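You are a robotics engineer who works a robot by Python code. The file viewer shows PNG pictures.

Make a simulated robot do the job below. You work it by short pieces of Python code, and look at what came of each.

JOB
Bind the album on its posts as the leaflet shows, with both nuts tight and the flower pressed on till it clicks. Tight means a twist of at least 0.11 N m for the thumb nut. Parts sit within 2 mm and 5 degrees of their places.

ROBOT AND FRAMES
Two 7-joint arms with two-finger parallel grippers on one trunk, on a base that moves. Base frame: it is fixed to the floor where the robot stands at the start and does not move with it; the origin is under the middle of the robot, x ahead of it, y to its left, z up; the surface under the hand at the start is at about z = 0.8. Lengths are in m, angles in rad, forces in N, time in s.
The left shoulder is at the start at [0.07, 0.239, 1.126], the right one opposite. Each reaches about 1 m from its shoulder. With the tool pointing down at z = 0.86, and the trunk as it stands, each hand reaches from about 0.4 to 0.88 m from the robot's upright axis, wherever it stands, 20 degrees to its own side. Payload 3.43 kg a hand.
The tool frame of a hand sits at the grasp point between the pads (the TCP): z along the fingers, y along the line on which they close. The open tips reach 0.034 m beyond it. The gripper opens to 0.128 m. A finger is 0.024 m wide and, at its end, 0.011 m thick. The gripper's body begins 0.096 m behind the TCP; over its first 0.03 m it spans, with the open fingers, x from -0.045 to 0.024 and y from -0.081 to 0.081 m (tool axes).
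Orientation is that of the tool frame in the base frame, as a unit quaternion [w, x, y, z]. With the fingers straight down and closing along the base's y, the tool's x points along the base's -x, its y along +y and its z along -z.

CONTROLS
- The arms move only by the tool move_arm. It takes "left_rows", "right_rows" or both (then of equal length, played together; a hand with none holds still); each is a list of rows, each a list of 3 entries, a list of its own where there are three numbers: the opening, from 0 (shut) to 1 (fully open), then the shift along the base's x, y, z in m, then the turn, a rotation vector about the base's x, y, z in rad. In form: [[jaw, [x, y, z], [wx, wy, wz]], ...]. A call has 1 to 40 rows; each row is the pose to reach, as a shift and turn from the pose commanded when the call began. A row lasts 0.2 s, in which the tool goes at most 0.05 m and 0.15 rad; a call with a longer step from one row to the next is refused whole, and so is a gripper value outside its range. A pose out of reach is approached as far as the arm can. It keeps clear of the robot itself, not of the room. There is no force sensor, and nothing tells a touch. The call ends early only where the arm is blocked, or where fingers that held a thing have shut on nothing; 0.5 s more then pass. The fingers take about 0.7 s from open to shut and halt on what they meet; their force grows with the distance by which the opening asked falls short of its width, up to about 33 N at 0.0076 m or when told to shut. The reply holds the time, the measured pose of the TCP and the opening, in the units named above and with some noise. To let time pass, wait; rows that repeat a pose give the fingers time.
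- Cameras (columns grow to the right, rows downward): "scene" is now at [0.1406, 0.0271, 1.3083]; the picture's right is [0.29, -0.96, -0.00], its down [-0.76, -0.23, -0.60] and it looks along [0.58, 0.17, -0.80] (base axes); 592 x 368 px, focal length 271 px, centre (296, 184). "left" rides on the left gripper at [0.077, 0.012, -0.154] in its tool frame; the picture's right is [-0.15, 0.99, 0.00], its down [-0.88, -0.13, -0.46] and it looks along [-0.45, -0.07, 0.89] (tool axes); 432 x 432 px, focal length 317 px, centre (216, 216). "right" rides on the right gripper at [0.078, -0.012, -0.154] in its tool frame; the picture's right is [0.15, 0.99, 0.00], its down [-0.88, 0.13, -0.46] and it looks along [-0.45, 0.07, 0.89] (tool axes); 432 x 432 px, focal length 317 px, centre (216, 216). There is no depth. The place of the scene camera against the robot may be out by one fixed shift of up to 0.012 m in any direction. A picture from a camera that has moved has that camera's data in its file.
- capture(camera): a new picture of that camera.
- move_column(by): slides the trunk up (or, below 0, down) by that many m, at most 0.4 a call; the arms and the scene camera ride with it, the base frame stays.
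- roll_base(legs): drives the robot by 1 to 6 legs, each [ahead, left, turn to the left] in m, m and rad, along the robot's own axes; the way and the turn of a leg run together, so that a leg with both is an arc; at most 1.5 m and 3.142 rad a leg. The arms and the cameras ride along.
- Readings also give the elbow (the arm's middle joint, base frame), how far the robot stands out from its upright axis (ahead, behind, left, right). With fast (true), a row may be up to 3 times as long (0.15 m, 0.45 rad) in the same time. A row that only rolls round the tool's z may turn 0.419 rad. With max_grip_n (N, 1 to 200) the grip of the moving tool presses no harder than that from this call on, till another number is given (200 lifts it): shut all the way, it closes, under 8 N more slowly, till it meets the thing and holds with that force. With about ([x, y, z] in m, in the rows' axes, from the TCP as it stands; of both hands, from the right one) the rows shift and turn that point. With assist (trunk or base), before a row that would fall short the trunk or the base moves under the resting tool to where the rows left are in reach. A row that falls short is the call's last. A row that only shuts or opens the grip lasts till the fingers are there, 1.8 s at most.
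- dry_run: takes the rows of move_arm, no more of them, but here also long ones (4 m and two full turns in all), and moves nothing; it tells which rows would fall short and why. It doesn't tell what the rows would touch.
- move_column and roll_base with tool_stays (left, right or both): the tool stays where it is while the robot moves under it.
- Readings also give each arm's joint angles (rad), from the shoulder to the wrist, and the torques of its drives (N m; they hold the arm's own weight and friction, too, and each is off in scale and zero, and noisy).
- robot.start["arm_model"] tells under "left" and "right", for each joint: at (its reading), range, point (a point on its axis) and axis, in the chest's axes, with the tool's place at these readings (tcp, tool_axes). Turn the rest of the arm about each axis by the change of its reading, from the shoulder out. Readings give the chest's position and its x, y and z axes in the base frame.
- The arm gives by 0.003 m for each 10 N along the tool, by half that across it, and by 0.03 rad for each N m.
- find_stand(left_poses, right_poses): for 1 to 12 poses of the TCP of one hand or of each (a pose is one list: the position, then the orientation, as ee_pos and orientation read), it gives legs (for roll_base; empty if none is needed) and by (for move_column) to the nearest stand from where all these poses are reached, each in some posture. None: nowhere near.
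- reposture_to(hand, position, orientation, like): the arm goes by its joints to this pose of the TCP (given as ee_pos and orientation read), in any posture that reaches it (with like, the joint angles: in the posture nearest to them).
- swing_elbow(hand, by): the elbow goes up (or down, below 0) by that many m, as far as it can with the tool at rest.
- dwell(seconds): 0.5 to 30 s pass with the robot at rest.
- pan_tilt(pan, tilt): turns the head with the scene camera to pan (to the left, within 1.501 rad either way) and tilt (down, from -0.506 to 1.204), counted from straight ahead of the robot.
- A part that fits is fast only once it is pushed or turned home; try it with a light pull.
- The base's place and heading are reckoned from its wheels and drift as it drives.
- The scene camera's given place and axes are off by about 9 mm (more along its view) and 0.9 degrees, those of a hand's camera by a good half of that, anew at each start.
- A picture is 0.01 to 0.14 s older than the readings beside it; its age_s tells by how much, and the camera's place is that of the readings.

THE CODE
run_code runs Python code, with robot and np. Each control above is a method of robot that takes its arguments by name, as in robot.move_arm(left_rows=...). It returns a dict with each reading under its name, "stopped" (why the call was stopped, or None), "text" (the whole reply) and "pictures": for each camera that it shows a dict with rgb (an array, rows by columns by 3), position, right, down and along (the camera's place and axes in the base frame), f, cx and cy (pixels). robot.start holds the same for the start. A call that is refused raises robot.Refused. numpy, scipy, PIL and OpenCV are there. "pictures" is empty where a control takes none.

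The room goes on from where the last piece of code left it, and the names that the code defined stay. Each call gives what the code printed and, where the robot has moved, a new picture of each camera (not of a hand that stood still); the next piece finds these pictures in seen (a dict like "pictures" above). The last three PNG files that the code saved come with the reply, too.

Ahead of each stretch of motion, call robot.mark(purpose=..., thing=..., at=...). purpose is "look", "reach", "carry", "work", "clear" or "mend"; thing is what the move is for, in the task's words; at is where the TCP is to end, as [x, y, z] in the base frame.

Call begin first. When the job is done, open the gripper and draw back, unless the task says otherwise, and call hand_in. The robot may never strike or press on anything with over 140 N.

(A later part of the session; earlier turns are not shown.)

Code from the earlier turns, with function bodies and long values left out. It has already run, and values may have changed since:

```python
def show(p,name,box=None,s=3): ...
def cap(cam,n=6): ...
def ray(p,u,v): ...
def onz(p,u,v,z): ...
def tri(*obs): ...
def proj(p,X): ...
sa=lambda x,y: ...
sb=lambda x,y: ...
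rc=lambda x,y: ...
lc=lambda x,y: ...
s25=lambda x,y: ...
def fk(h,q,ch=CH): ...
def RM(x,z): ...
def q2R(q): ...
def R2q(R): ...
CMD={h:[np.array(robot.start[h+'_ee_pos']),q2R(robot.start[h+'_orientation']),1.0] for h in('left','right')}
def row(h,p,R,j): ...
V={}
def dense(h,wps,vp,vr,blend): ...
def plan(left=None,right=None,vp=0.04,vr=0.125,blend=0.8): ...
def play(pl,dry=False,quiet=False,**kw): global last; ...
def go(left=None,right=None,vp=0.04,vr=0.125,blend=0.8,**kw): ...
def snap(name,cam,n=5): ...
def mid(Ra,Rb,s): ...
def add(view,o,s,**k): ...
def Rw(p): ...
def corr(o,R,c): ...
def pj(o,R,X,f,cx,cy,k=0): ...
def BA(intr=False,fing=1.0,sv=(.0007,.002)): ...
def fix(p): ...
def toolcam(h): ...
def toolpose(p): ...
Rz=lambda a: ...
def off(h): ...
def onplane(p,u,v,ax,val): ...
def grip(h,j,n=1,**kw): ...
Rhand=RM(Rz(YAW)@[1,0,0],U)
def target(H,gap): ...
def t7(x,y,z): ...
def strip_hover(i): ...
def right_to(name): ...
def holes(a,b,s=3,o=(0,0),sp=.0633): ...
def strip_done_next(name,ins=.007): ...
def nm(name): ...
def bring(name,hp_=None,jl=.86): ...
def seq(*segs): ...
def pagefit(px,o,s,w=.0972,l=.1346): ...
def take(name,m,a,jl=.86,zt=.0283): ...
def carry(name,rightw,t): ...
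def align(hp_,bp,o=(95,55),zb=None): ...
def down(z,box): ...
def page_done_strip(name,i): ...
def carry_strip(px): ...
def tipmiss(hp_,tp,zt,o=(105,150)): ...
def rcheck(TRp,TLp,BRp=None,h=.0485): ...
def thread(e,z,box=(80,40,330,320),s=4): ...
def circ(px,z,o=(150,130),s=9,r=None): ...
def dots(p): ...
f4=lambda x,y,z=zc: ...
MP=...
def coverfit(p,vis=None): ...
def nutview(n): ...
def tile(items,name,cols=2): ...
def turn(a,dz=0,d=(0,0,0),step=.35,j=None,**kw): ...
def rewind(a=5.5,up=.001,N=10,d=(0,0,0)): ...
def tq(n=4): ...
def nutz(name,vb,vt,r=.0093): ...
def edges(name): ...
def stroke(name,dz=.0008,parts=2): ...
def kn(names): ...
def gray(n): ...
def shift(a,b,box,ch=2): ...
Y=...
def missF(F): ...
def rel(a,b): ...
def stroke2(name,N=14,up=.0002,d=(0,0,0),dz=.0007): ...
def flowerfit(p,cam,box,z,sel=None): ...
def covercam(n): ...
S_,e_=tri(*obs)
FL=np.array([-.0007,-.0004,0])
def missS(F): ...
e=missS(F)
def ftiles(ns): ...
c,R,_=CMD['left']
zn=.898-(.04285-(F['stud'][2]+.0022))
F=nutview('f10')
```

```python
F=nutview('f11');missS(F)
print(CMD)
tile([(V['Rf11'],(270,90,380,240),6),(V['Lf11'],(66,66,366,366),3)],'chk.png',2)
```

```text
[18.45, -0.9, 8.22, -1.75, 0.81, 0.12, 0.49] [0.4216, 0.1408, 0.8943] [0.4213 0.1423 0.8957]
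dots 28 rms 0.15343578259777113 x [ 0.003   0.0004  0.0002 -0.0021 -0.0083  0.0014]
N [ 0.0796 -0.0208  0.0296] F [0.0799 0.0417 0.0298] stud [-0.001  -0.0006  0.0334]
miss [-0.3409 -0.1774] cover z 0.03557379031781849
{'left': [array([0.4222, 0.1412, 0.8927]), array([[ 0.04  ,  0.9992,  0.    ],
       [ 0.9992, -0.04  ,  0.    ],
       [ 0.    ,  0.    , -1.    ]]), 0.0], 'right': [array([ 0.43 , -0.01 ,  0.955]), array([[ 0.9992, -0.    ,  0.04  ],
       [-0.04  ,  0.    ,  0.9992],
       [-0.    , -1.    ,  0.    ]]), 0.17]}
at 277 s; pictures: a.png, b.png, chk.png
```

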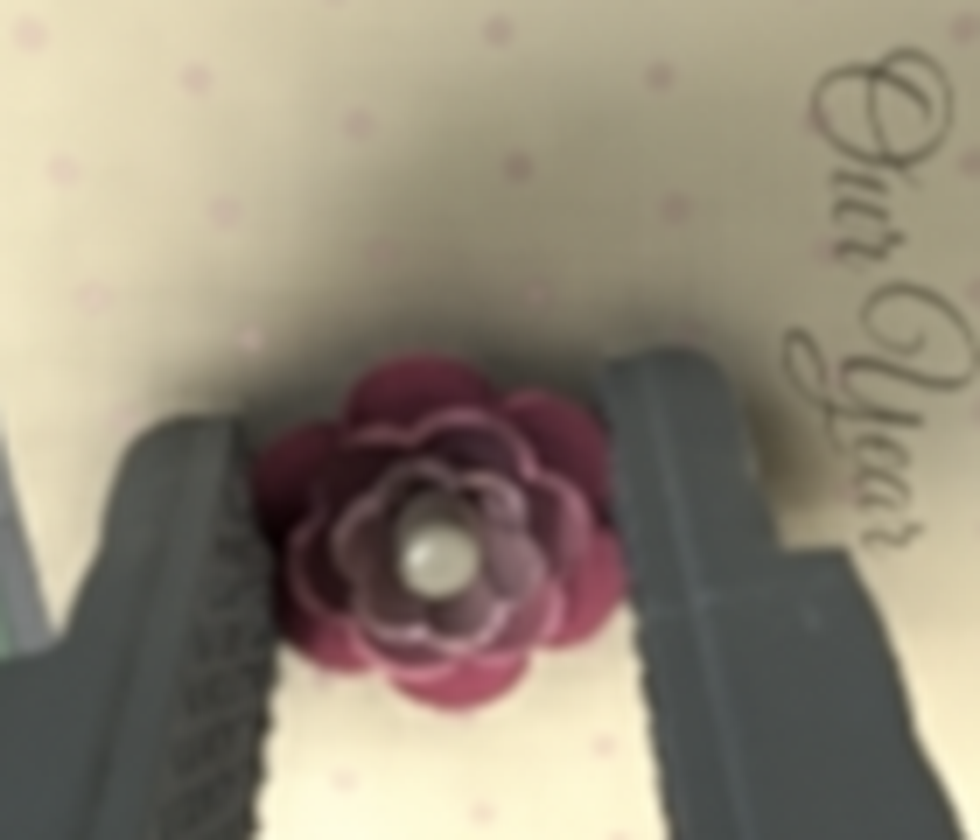

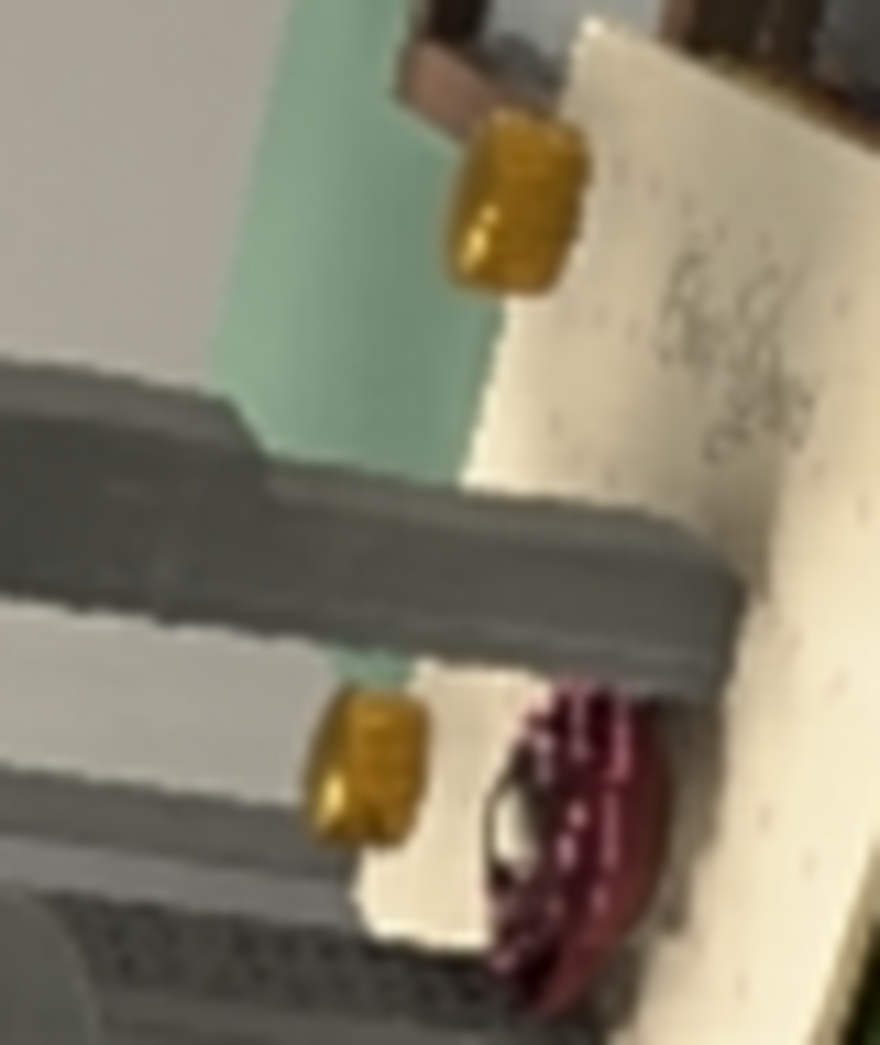

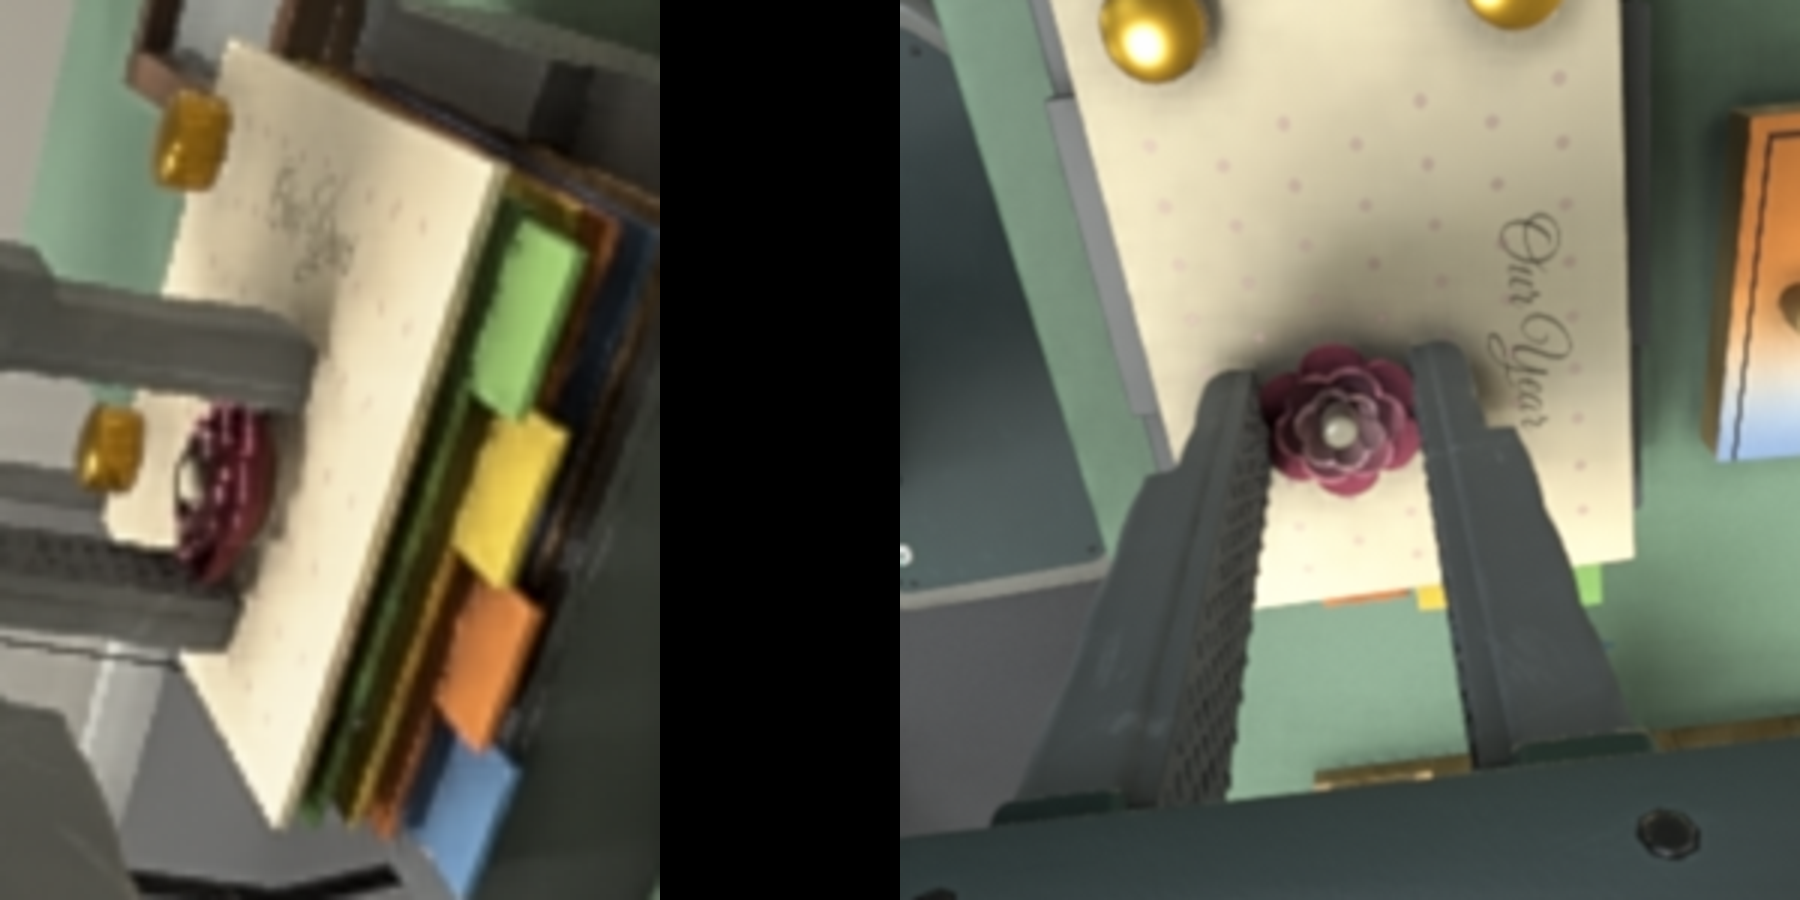

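```python
robot.mark(purpose='work',thing='flower',at=[0.4222,0.1412,0.8947])
r=go(left=[(np.array([0.4222,0.1412,0.8947]),Y(-.04),0.0)])
F=nutview('f12');missS(F)
tile([(V['Rf11'],(270,90,380,240),6),(V['Rf12'],(270,90,380,240),6)],'chk.png',2)
```

```text
left t 277.6 cmd [0.4222 0.1412 0.8947] err mm [-1.5 -0.7  1.6] rot [-0.    -0.003  0.   ] gap 0.0321 q [1.712, 0.663, -1.644, 2.365, 1.651, -1.501, 0.082] elb [0.4246, 0.479, 1.156]
[18.71, -0.9, 8.36, -1.61, 1.07, 0.13, 0.53] [0.4207, 0.1405, 0.8963] [0.4222 0.1405 0.8972]
dots 28 rms 0.16075926096465765 x [ 0.0013  0.0012 -0.0011 -0.0016 -0.0103  0.0001]
N [ 0.0796 -0.0208  0.0298] F [0.0799 0.0417 0.03  ] stud [-0.0011 -0.0006  0.0334]
miss [-0.353  -0.1753] cover z 0.035592789897707026
at 278 s; pictures: scene, a.png, b.png, chk.png
```

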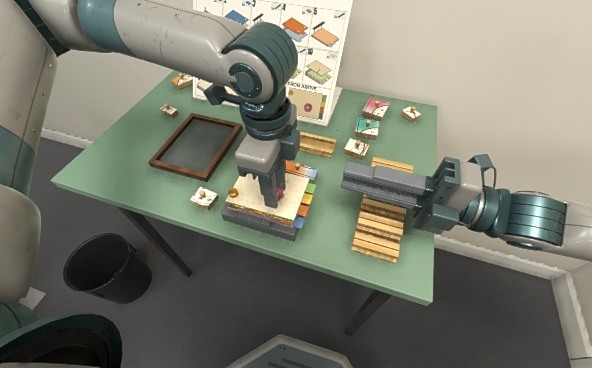

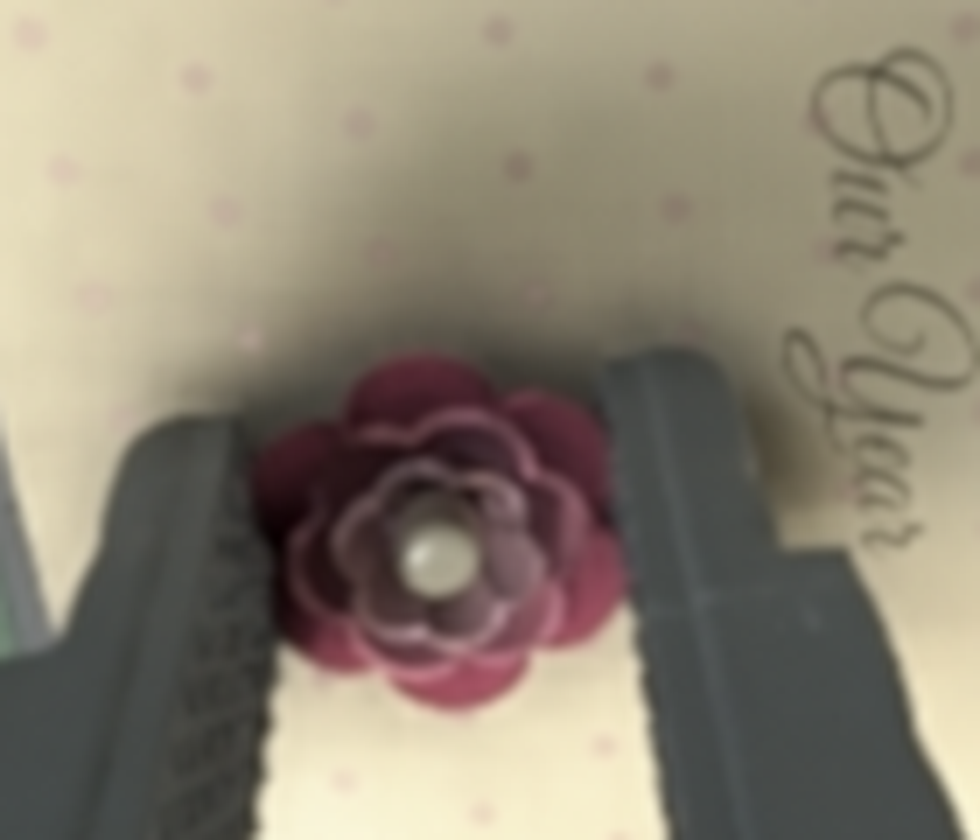

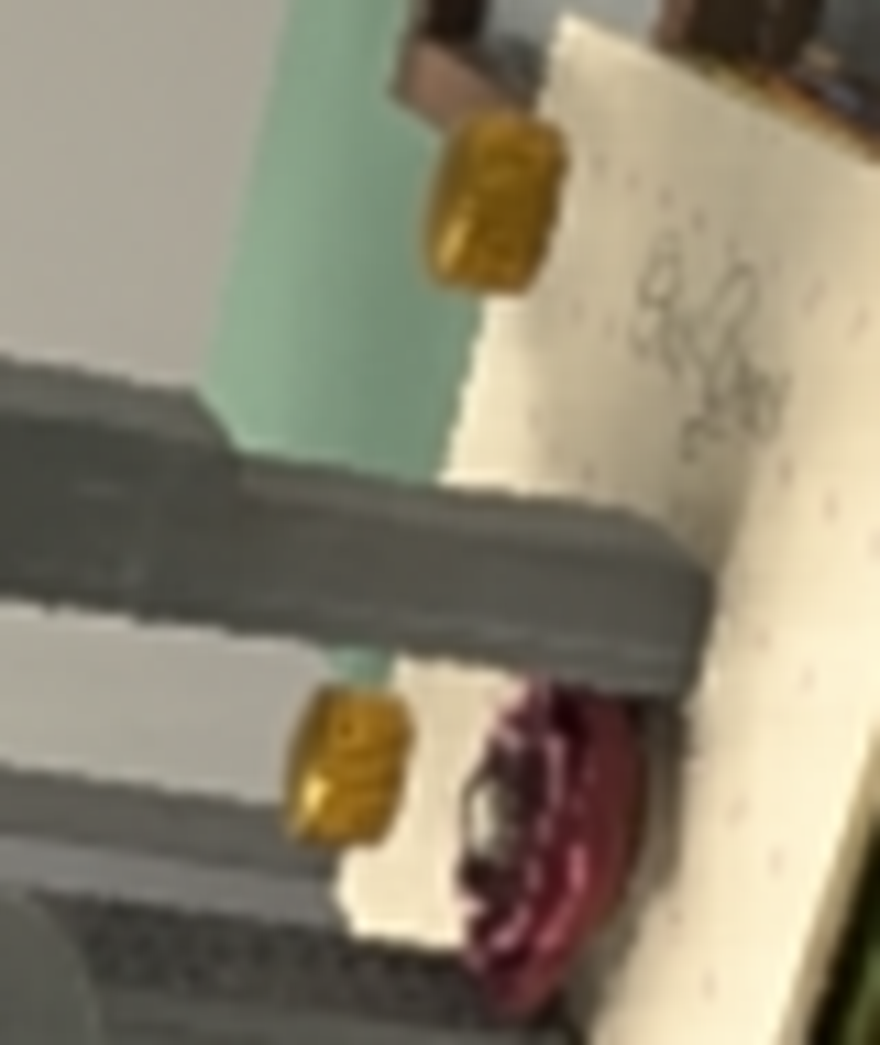

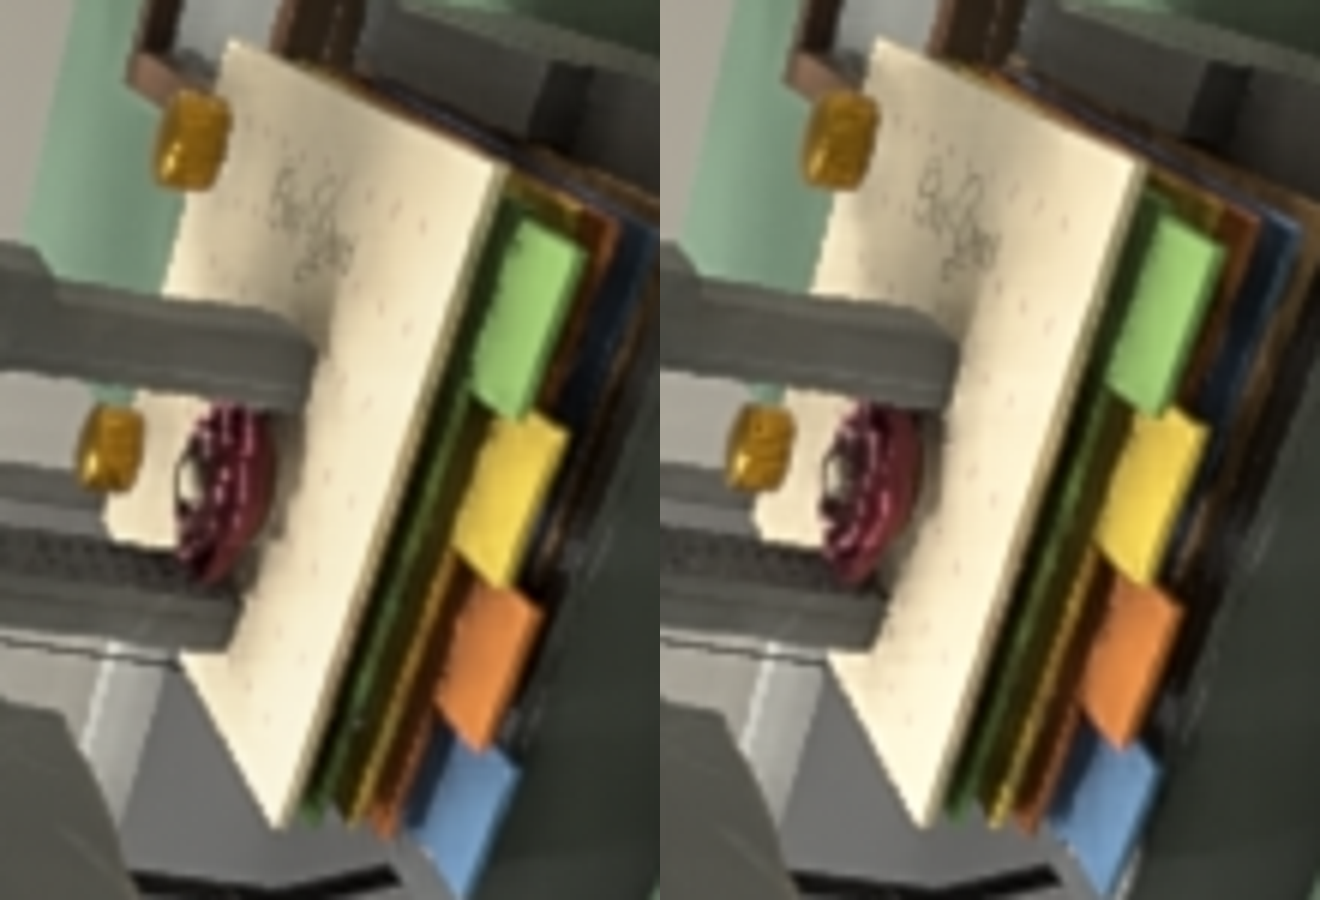

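```python
robot.mark(purpose='work',thing='flower',at=[0.4222,0.1412,0.8902])
r=go(left=[(np.array([0.4222,0.1412,0.8902]),Y(-.04),0.0)],vp=.003)
F=nutview('f13');missS(F)
print([k for k in V if k.startswith('Rf')])
tile([(V['Rf1'] if 'Rf1' in V else V['Rf11'],(270,70,410,260),5),(V['Rf13'],(270,70,410,260),5)],'chk.png',2)
```

```text
left t 278.4 cmd [0.4222 0.1412 0.8902] err mm [-0.7 -2.5  1.9] rot [ 0.001 -0.001  0.   ] gap 0.0321 q [1.705, 0.661, -1.649, 2.361, 1.644, -1.501, 0.082] elb [0.4271, 0.4763, 1.15]
[16.74, -0.95, 6.19, -1.76, 0.81, 0.0, 0.53] [0.4215, 0.1387, 0.8921] [0.4206 0.1411 0.8942]
dots 28 rms 0.13978257178137796 x [ 0.0019 -0.0005  0.0014  0.0026 -0.0042  0.0004]
N [ 0.0796 -0.0208  0.0297] F [0.0799 0.0417 0.0298] stud [-0.0011 -0.0006  0.0334]
miss [-0.3592 -0.162 ] cover z 0.03560990291308112
['Rf1', 'Rf4', 'Rf5', 'Rf6', 'Rf7', 'Rf8', 'Rf9', 'Rf10', 'Rf11', 'Rf12', 'Rf13']
at 278 s; pictures: scene, left, a.png, b.png, chk.png
```

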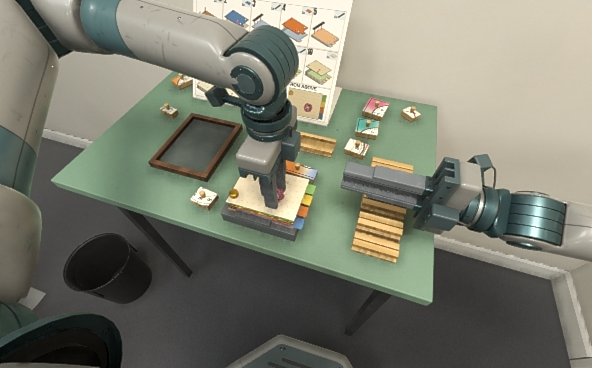

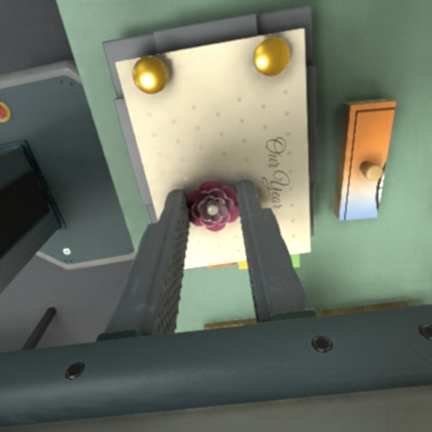

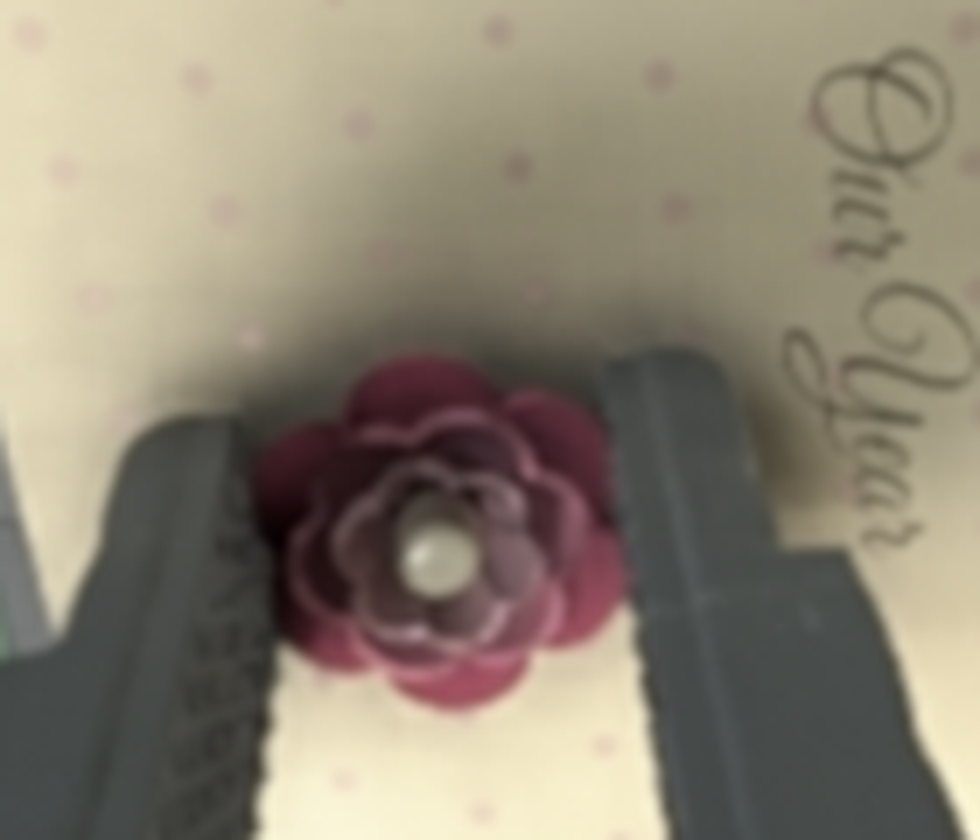

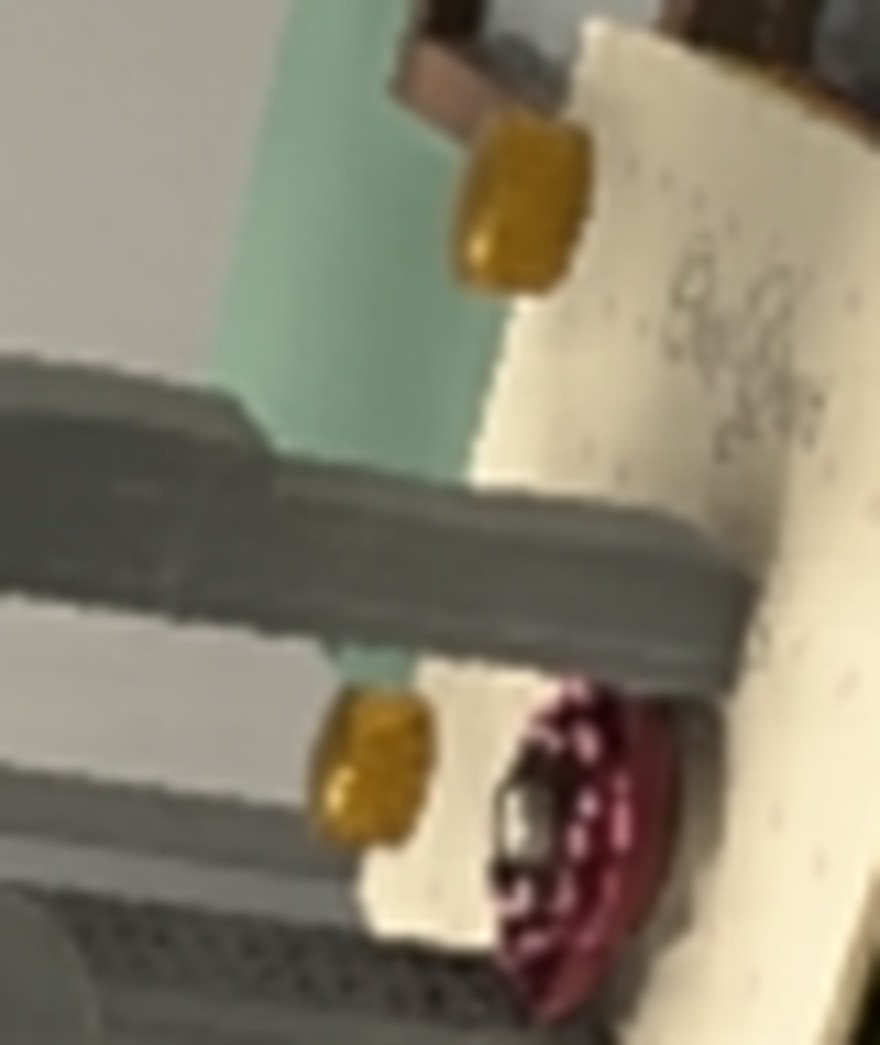

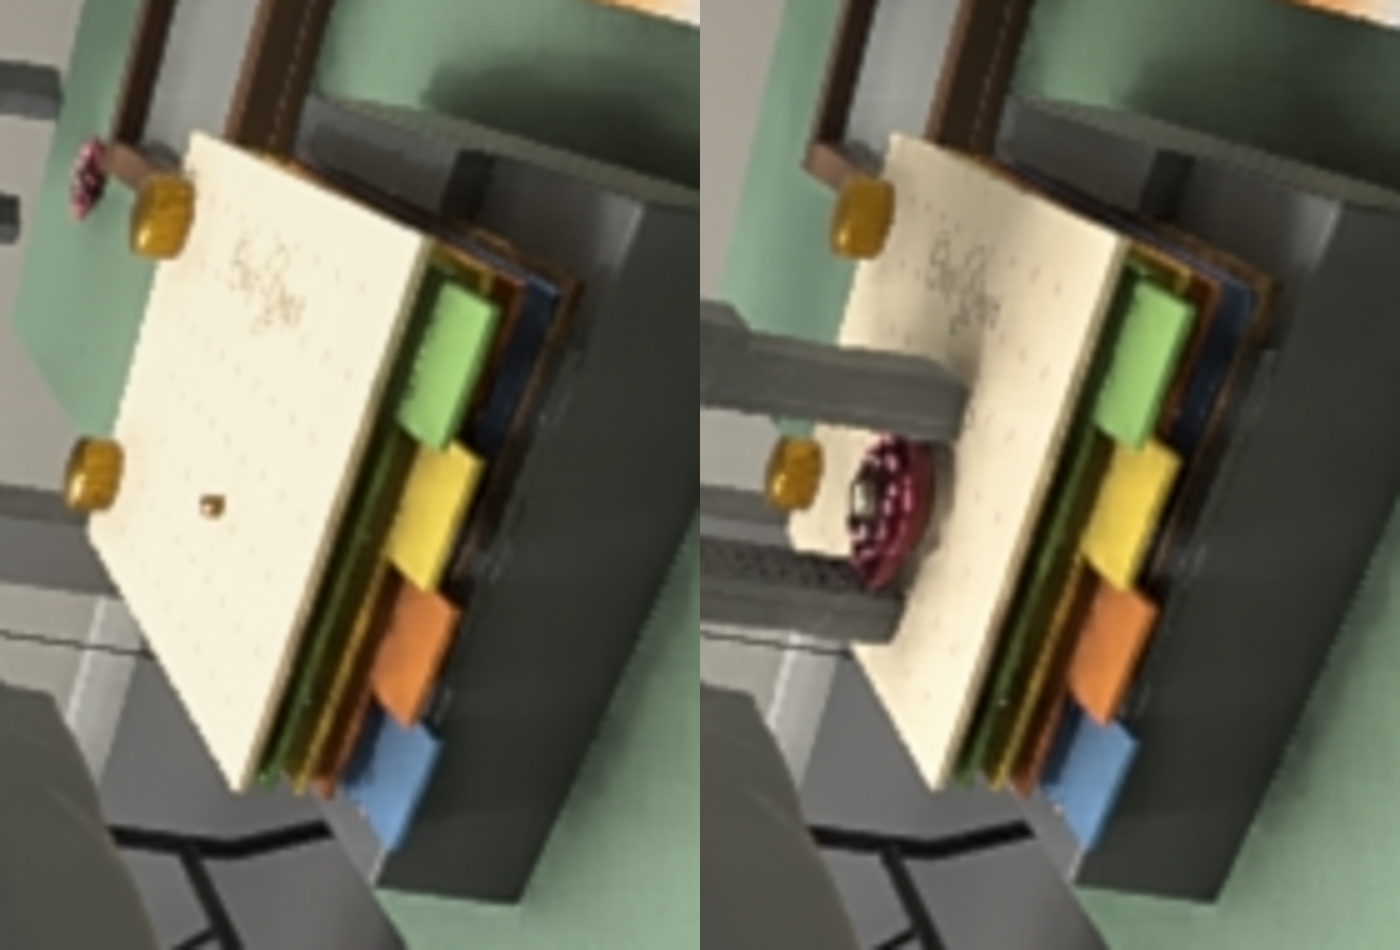

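```python
robot.mark(purpose='clear',thing='flower',at=[0.42,0.22,1.03])
grip('left',.4)
pl=plan(left=[(np.array([0.4222,0.1412,0.95]),Y(-.04),0.5),(np.array([0.42,0.22,1.03]),Y(-.04),1.0)],
        right=[(np.array([0.43,-0.07,1.02]),Rhand,1.0)])
d=play(pl,dry=True)
print(d['text'] if isinstance(d,dict) else d)
```

```text
left t 278.9 cmd [0.4222 0.1412 0.8902] err mm [-3.5 -0.6  2.9] rot [ 0.003 -0.     0.   ] gap 0.0511 q [1.705, 0.663, -1.649, 2.365, 1.644, -1.501, 0.084] elb [0.4263, 0.4799, 1.1502]
every row is in reach
at 279 s; pictures: scene, left
```

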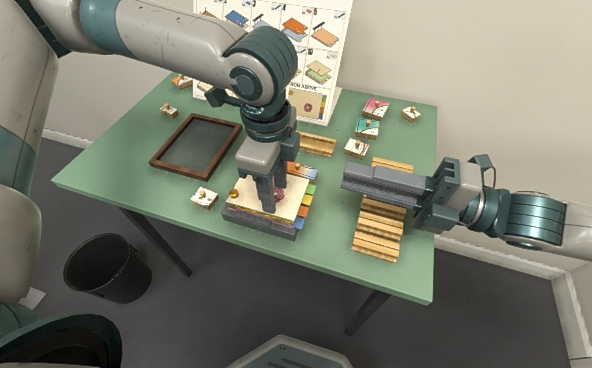

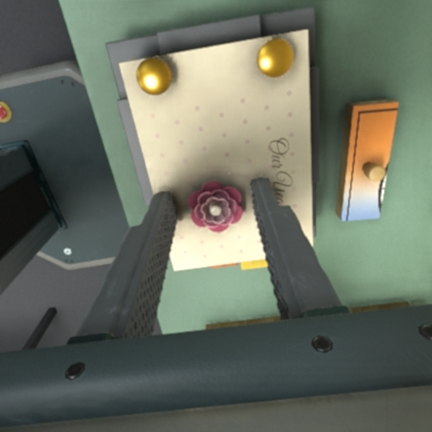

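```python
r=play(pl)
snap('Sfin','scene',4);snap('Lfin','left',4);snap('Rfin','right',4)
show(V['Sfin'],'s.png',(140,0,450,270),4)
show(V['Rfin'],'r.png',(232,60,432,300),5)
show(V['Lfin'],'l.png',(80,120,340,380),4)
```

```text
left t 280.7 cmd [0.42 0.22 1.03] err mm [-2.4  1.9  0.9] rot [-0.003  0.003 -0.005] gap 0.1279 q [1.936, 0.878, -1.478, 2.3, 1.995, -1.686, -0.155] elb [0.348, 0.5481, 1.2187]
right t 280.7 cmd [ 0.43 -0.07  1.02] err mm [-0.2 -1.1  0.6] rot [0.    0.006 0.003] gap 0.1279 q [1.684, 1.093, -2.004, 2.353, 0.59, 0.372, -0.826] elb [0.2925, -0.6035, 1.1197]
at 281 s; pictures: scene, right, left, s.png, r.png, l.png
```

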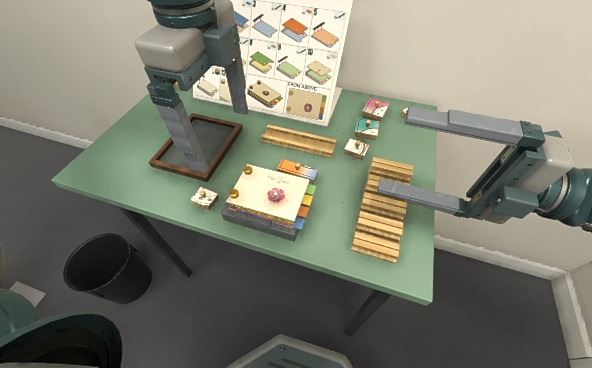

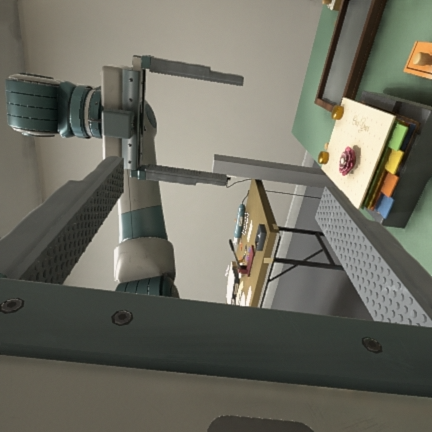

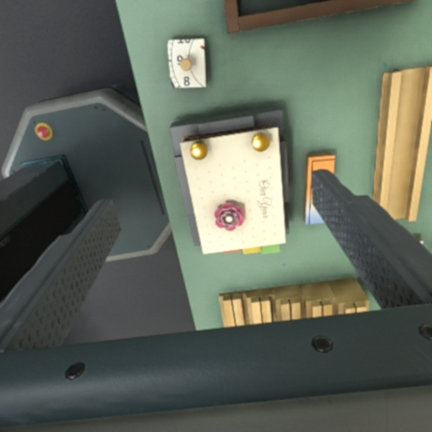

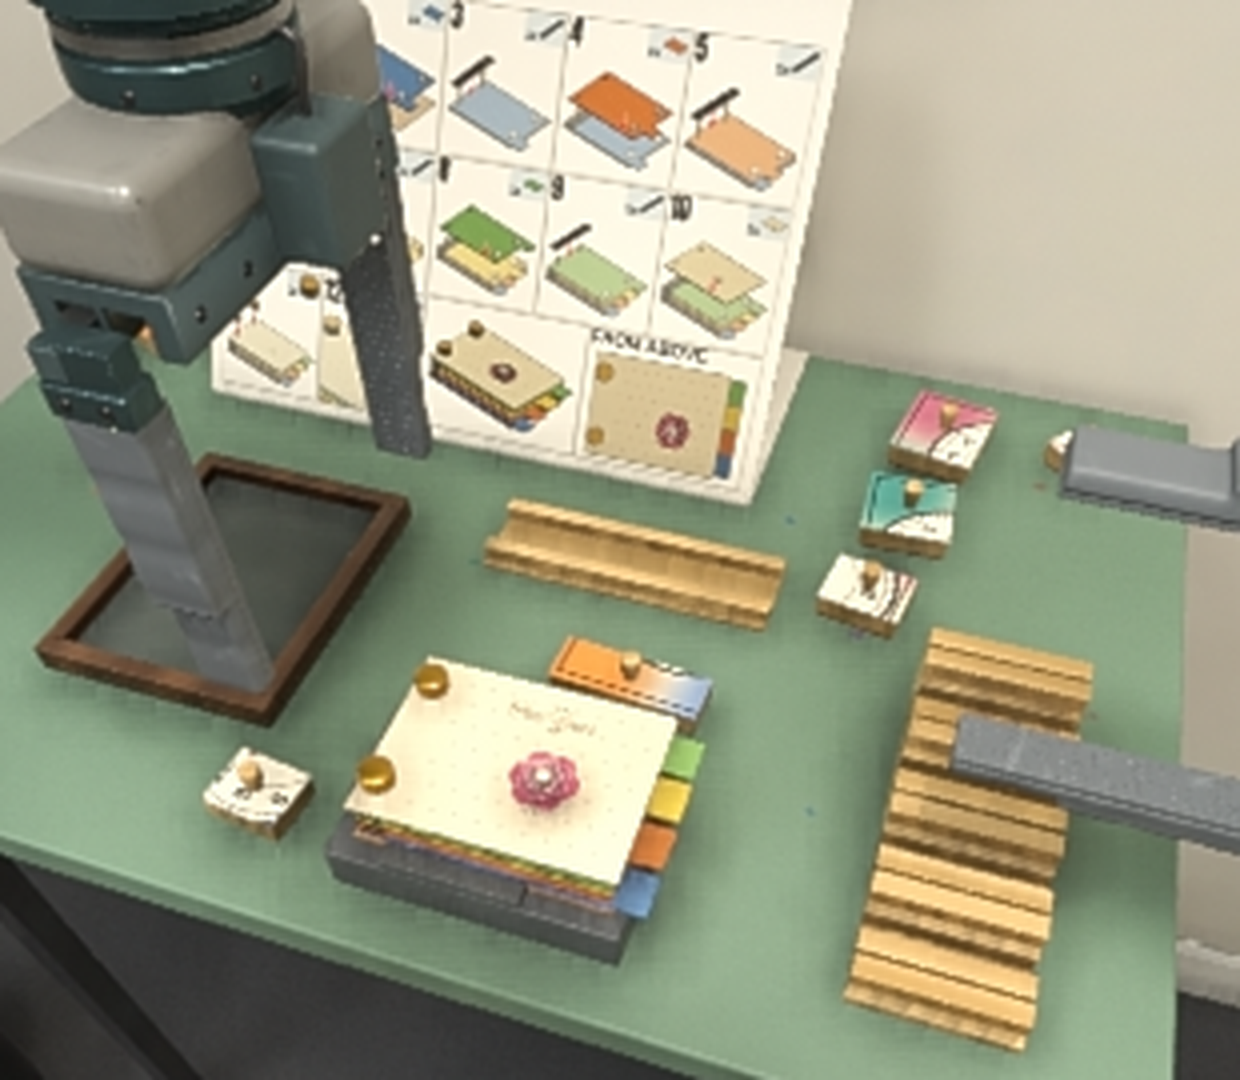

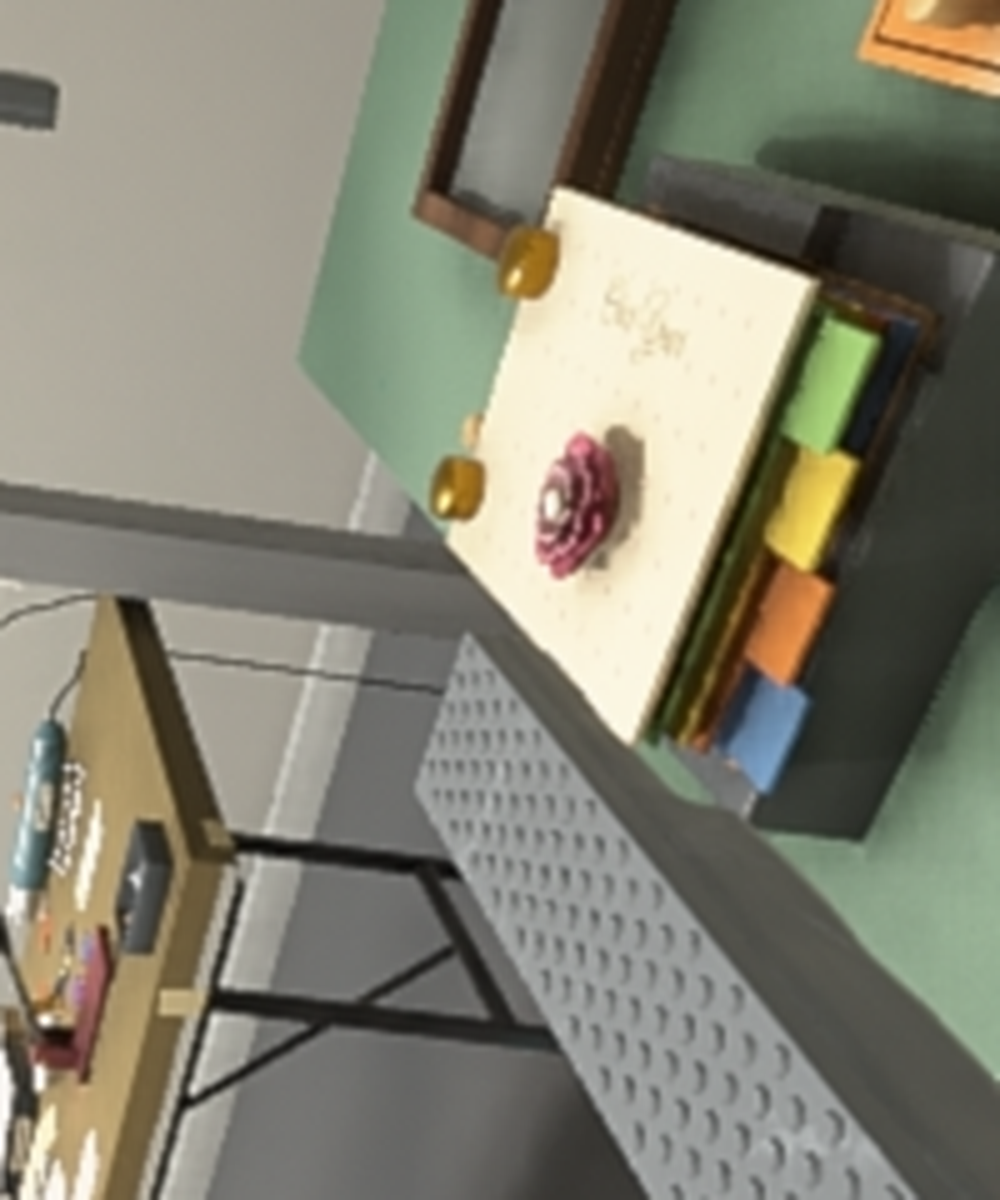

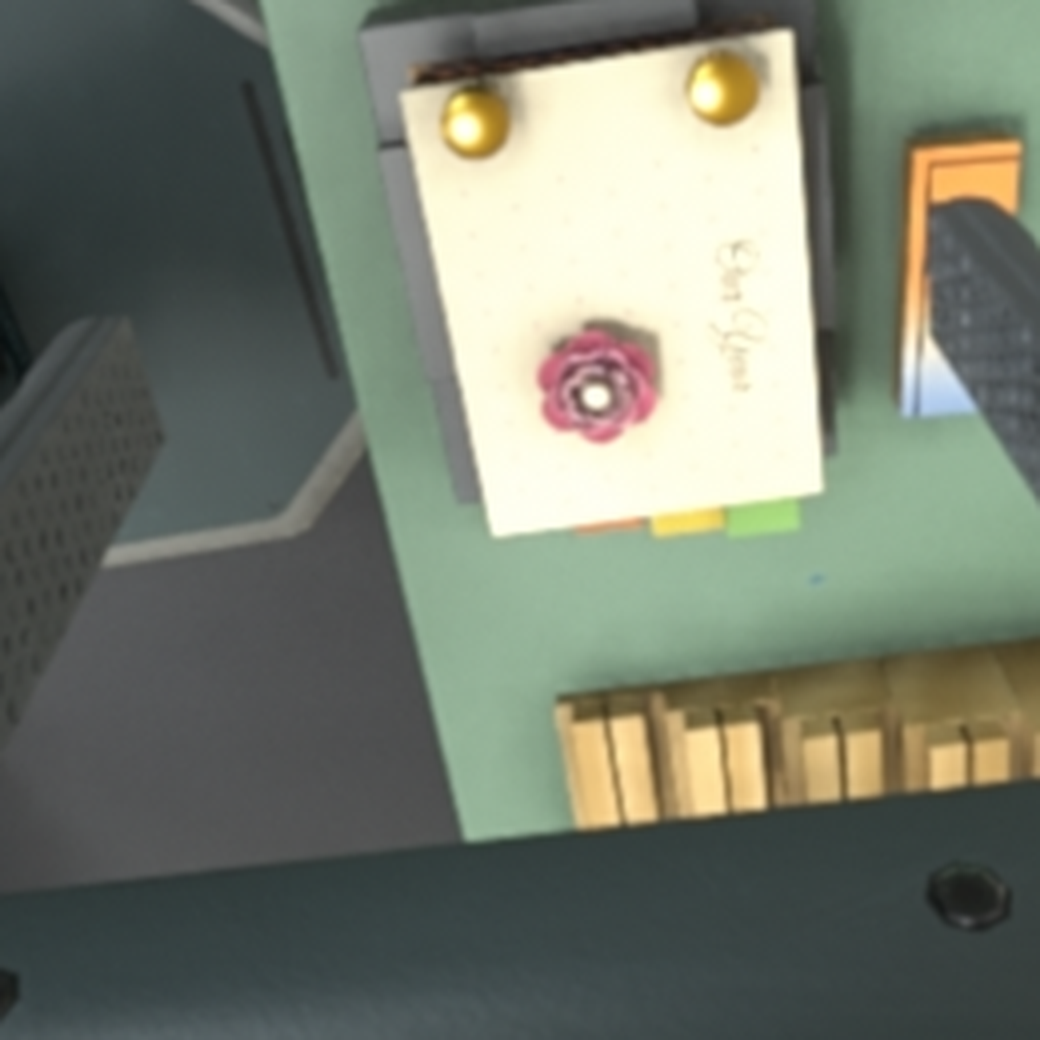

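```python
p0=robot.start['pictures']['scene']
tile([(p0,(40,0,480,320),2),(V['Sfin'],(40,0,480,320),2)],'cmp.png',2)
print(p0['position'],V['Sfin']['position'])
```

```text
[0.1406 0.0271 1.3083] [0.1398 0.0255 1.2896]
at 281 s; pictures: cmp.png
```

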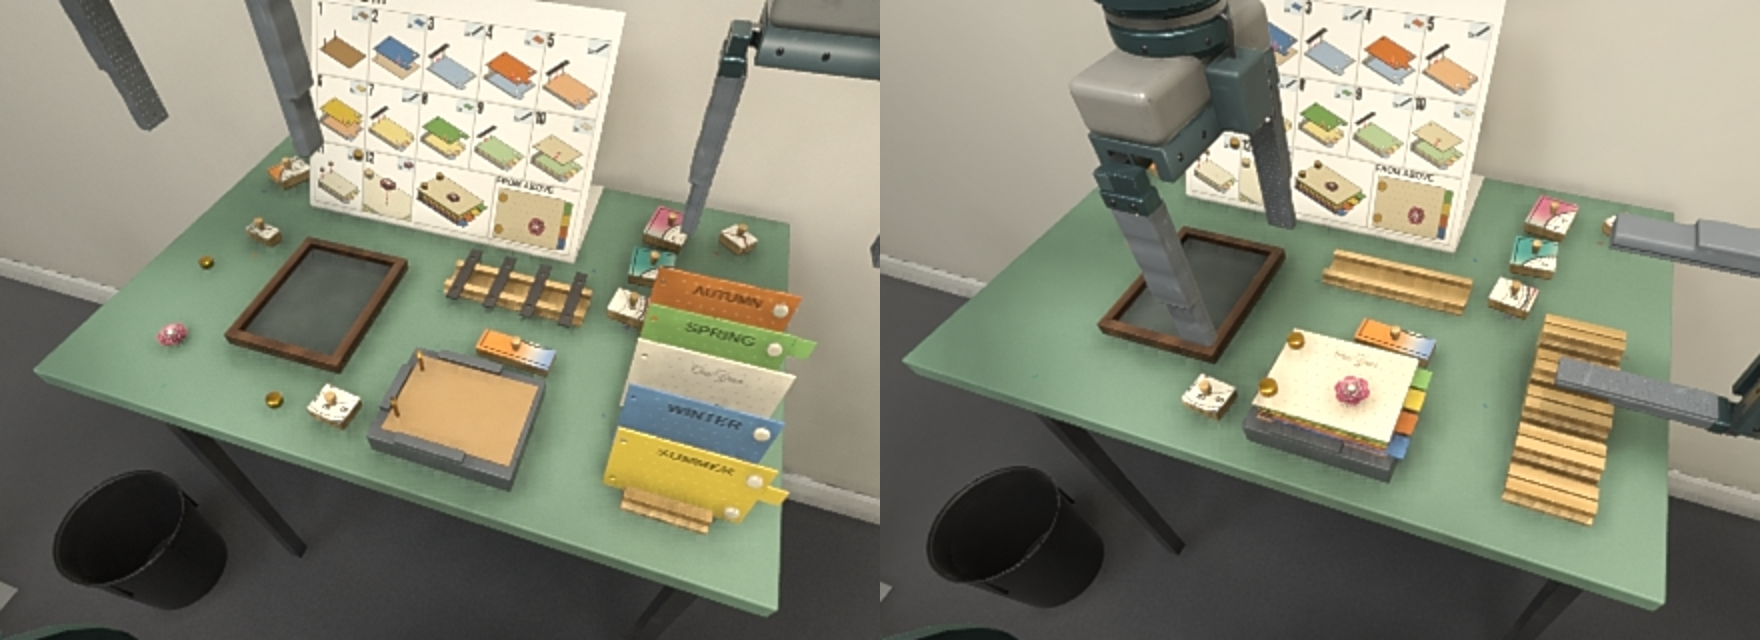

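Request:
hand_in()

```text
Handed in.
```

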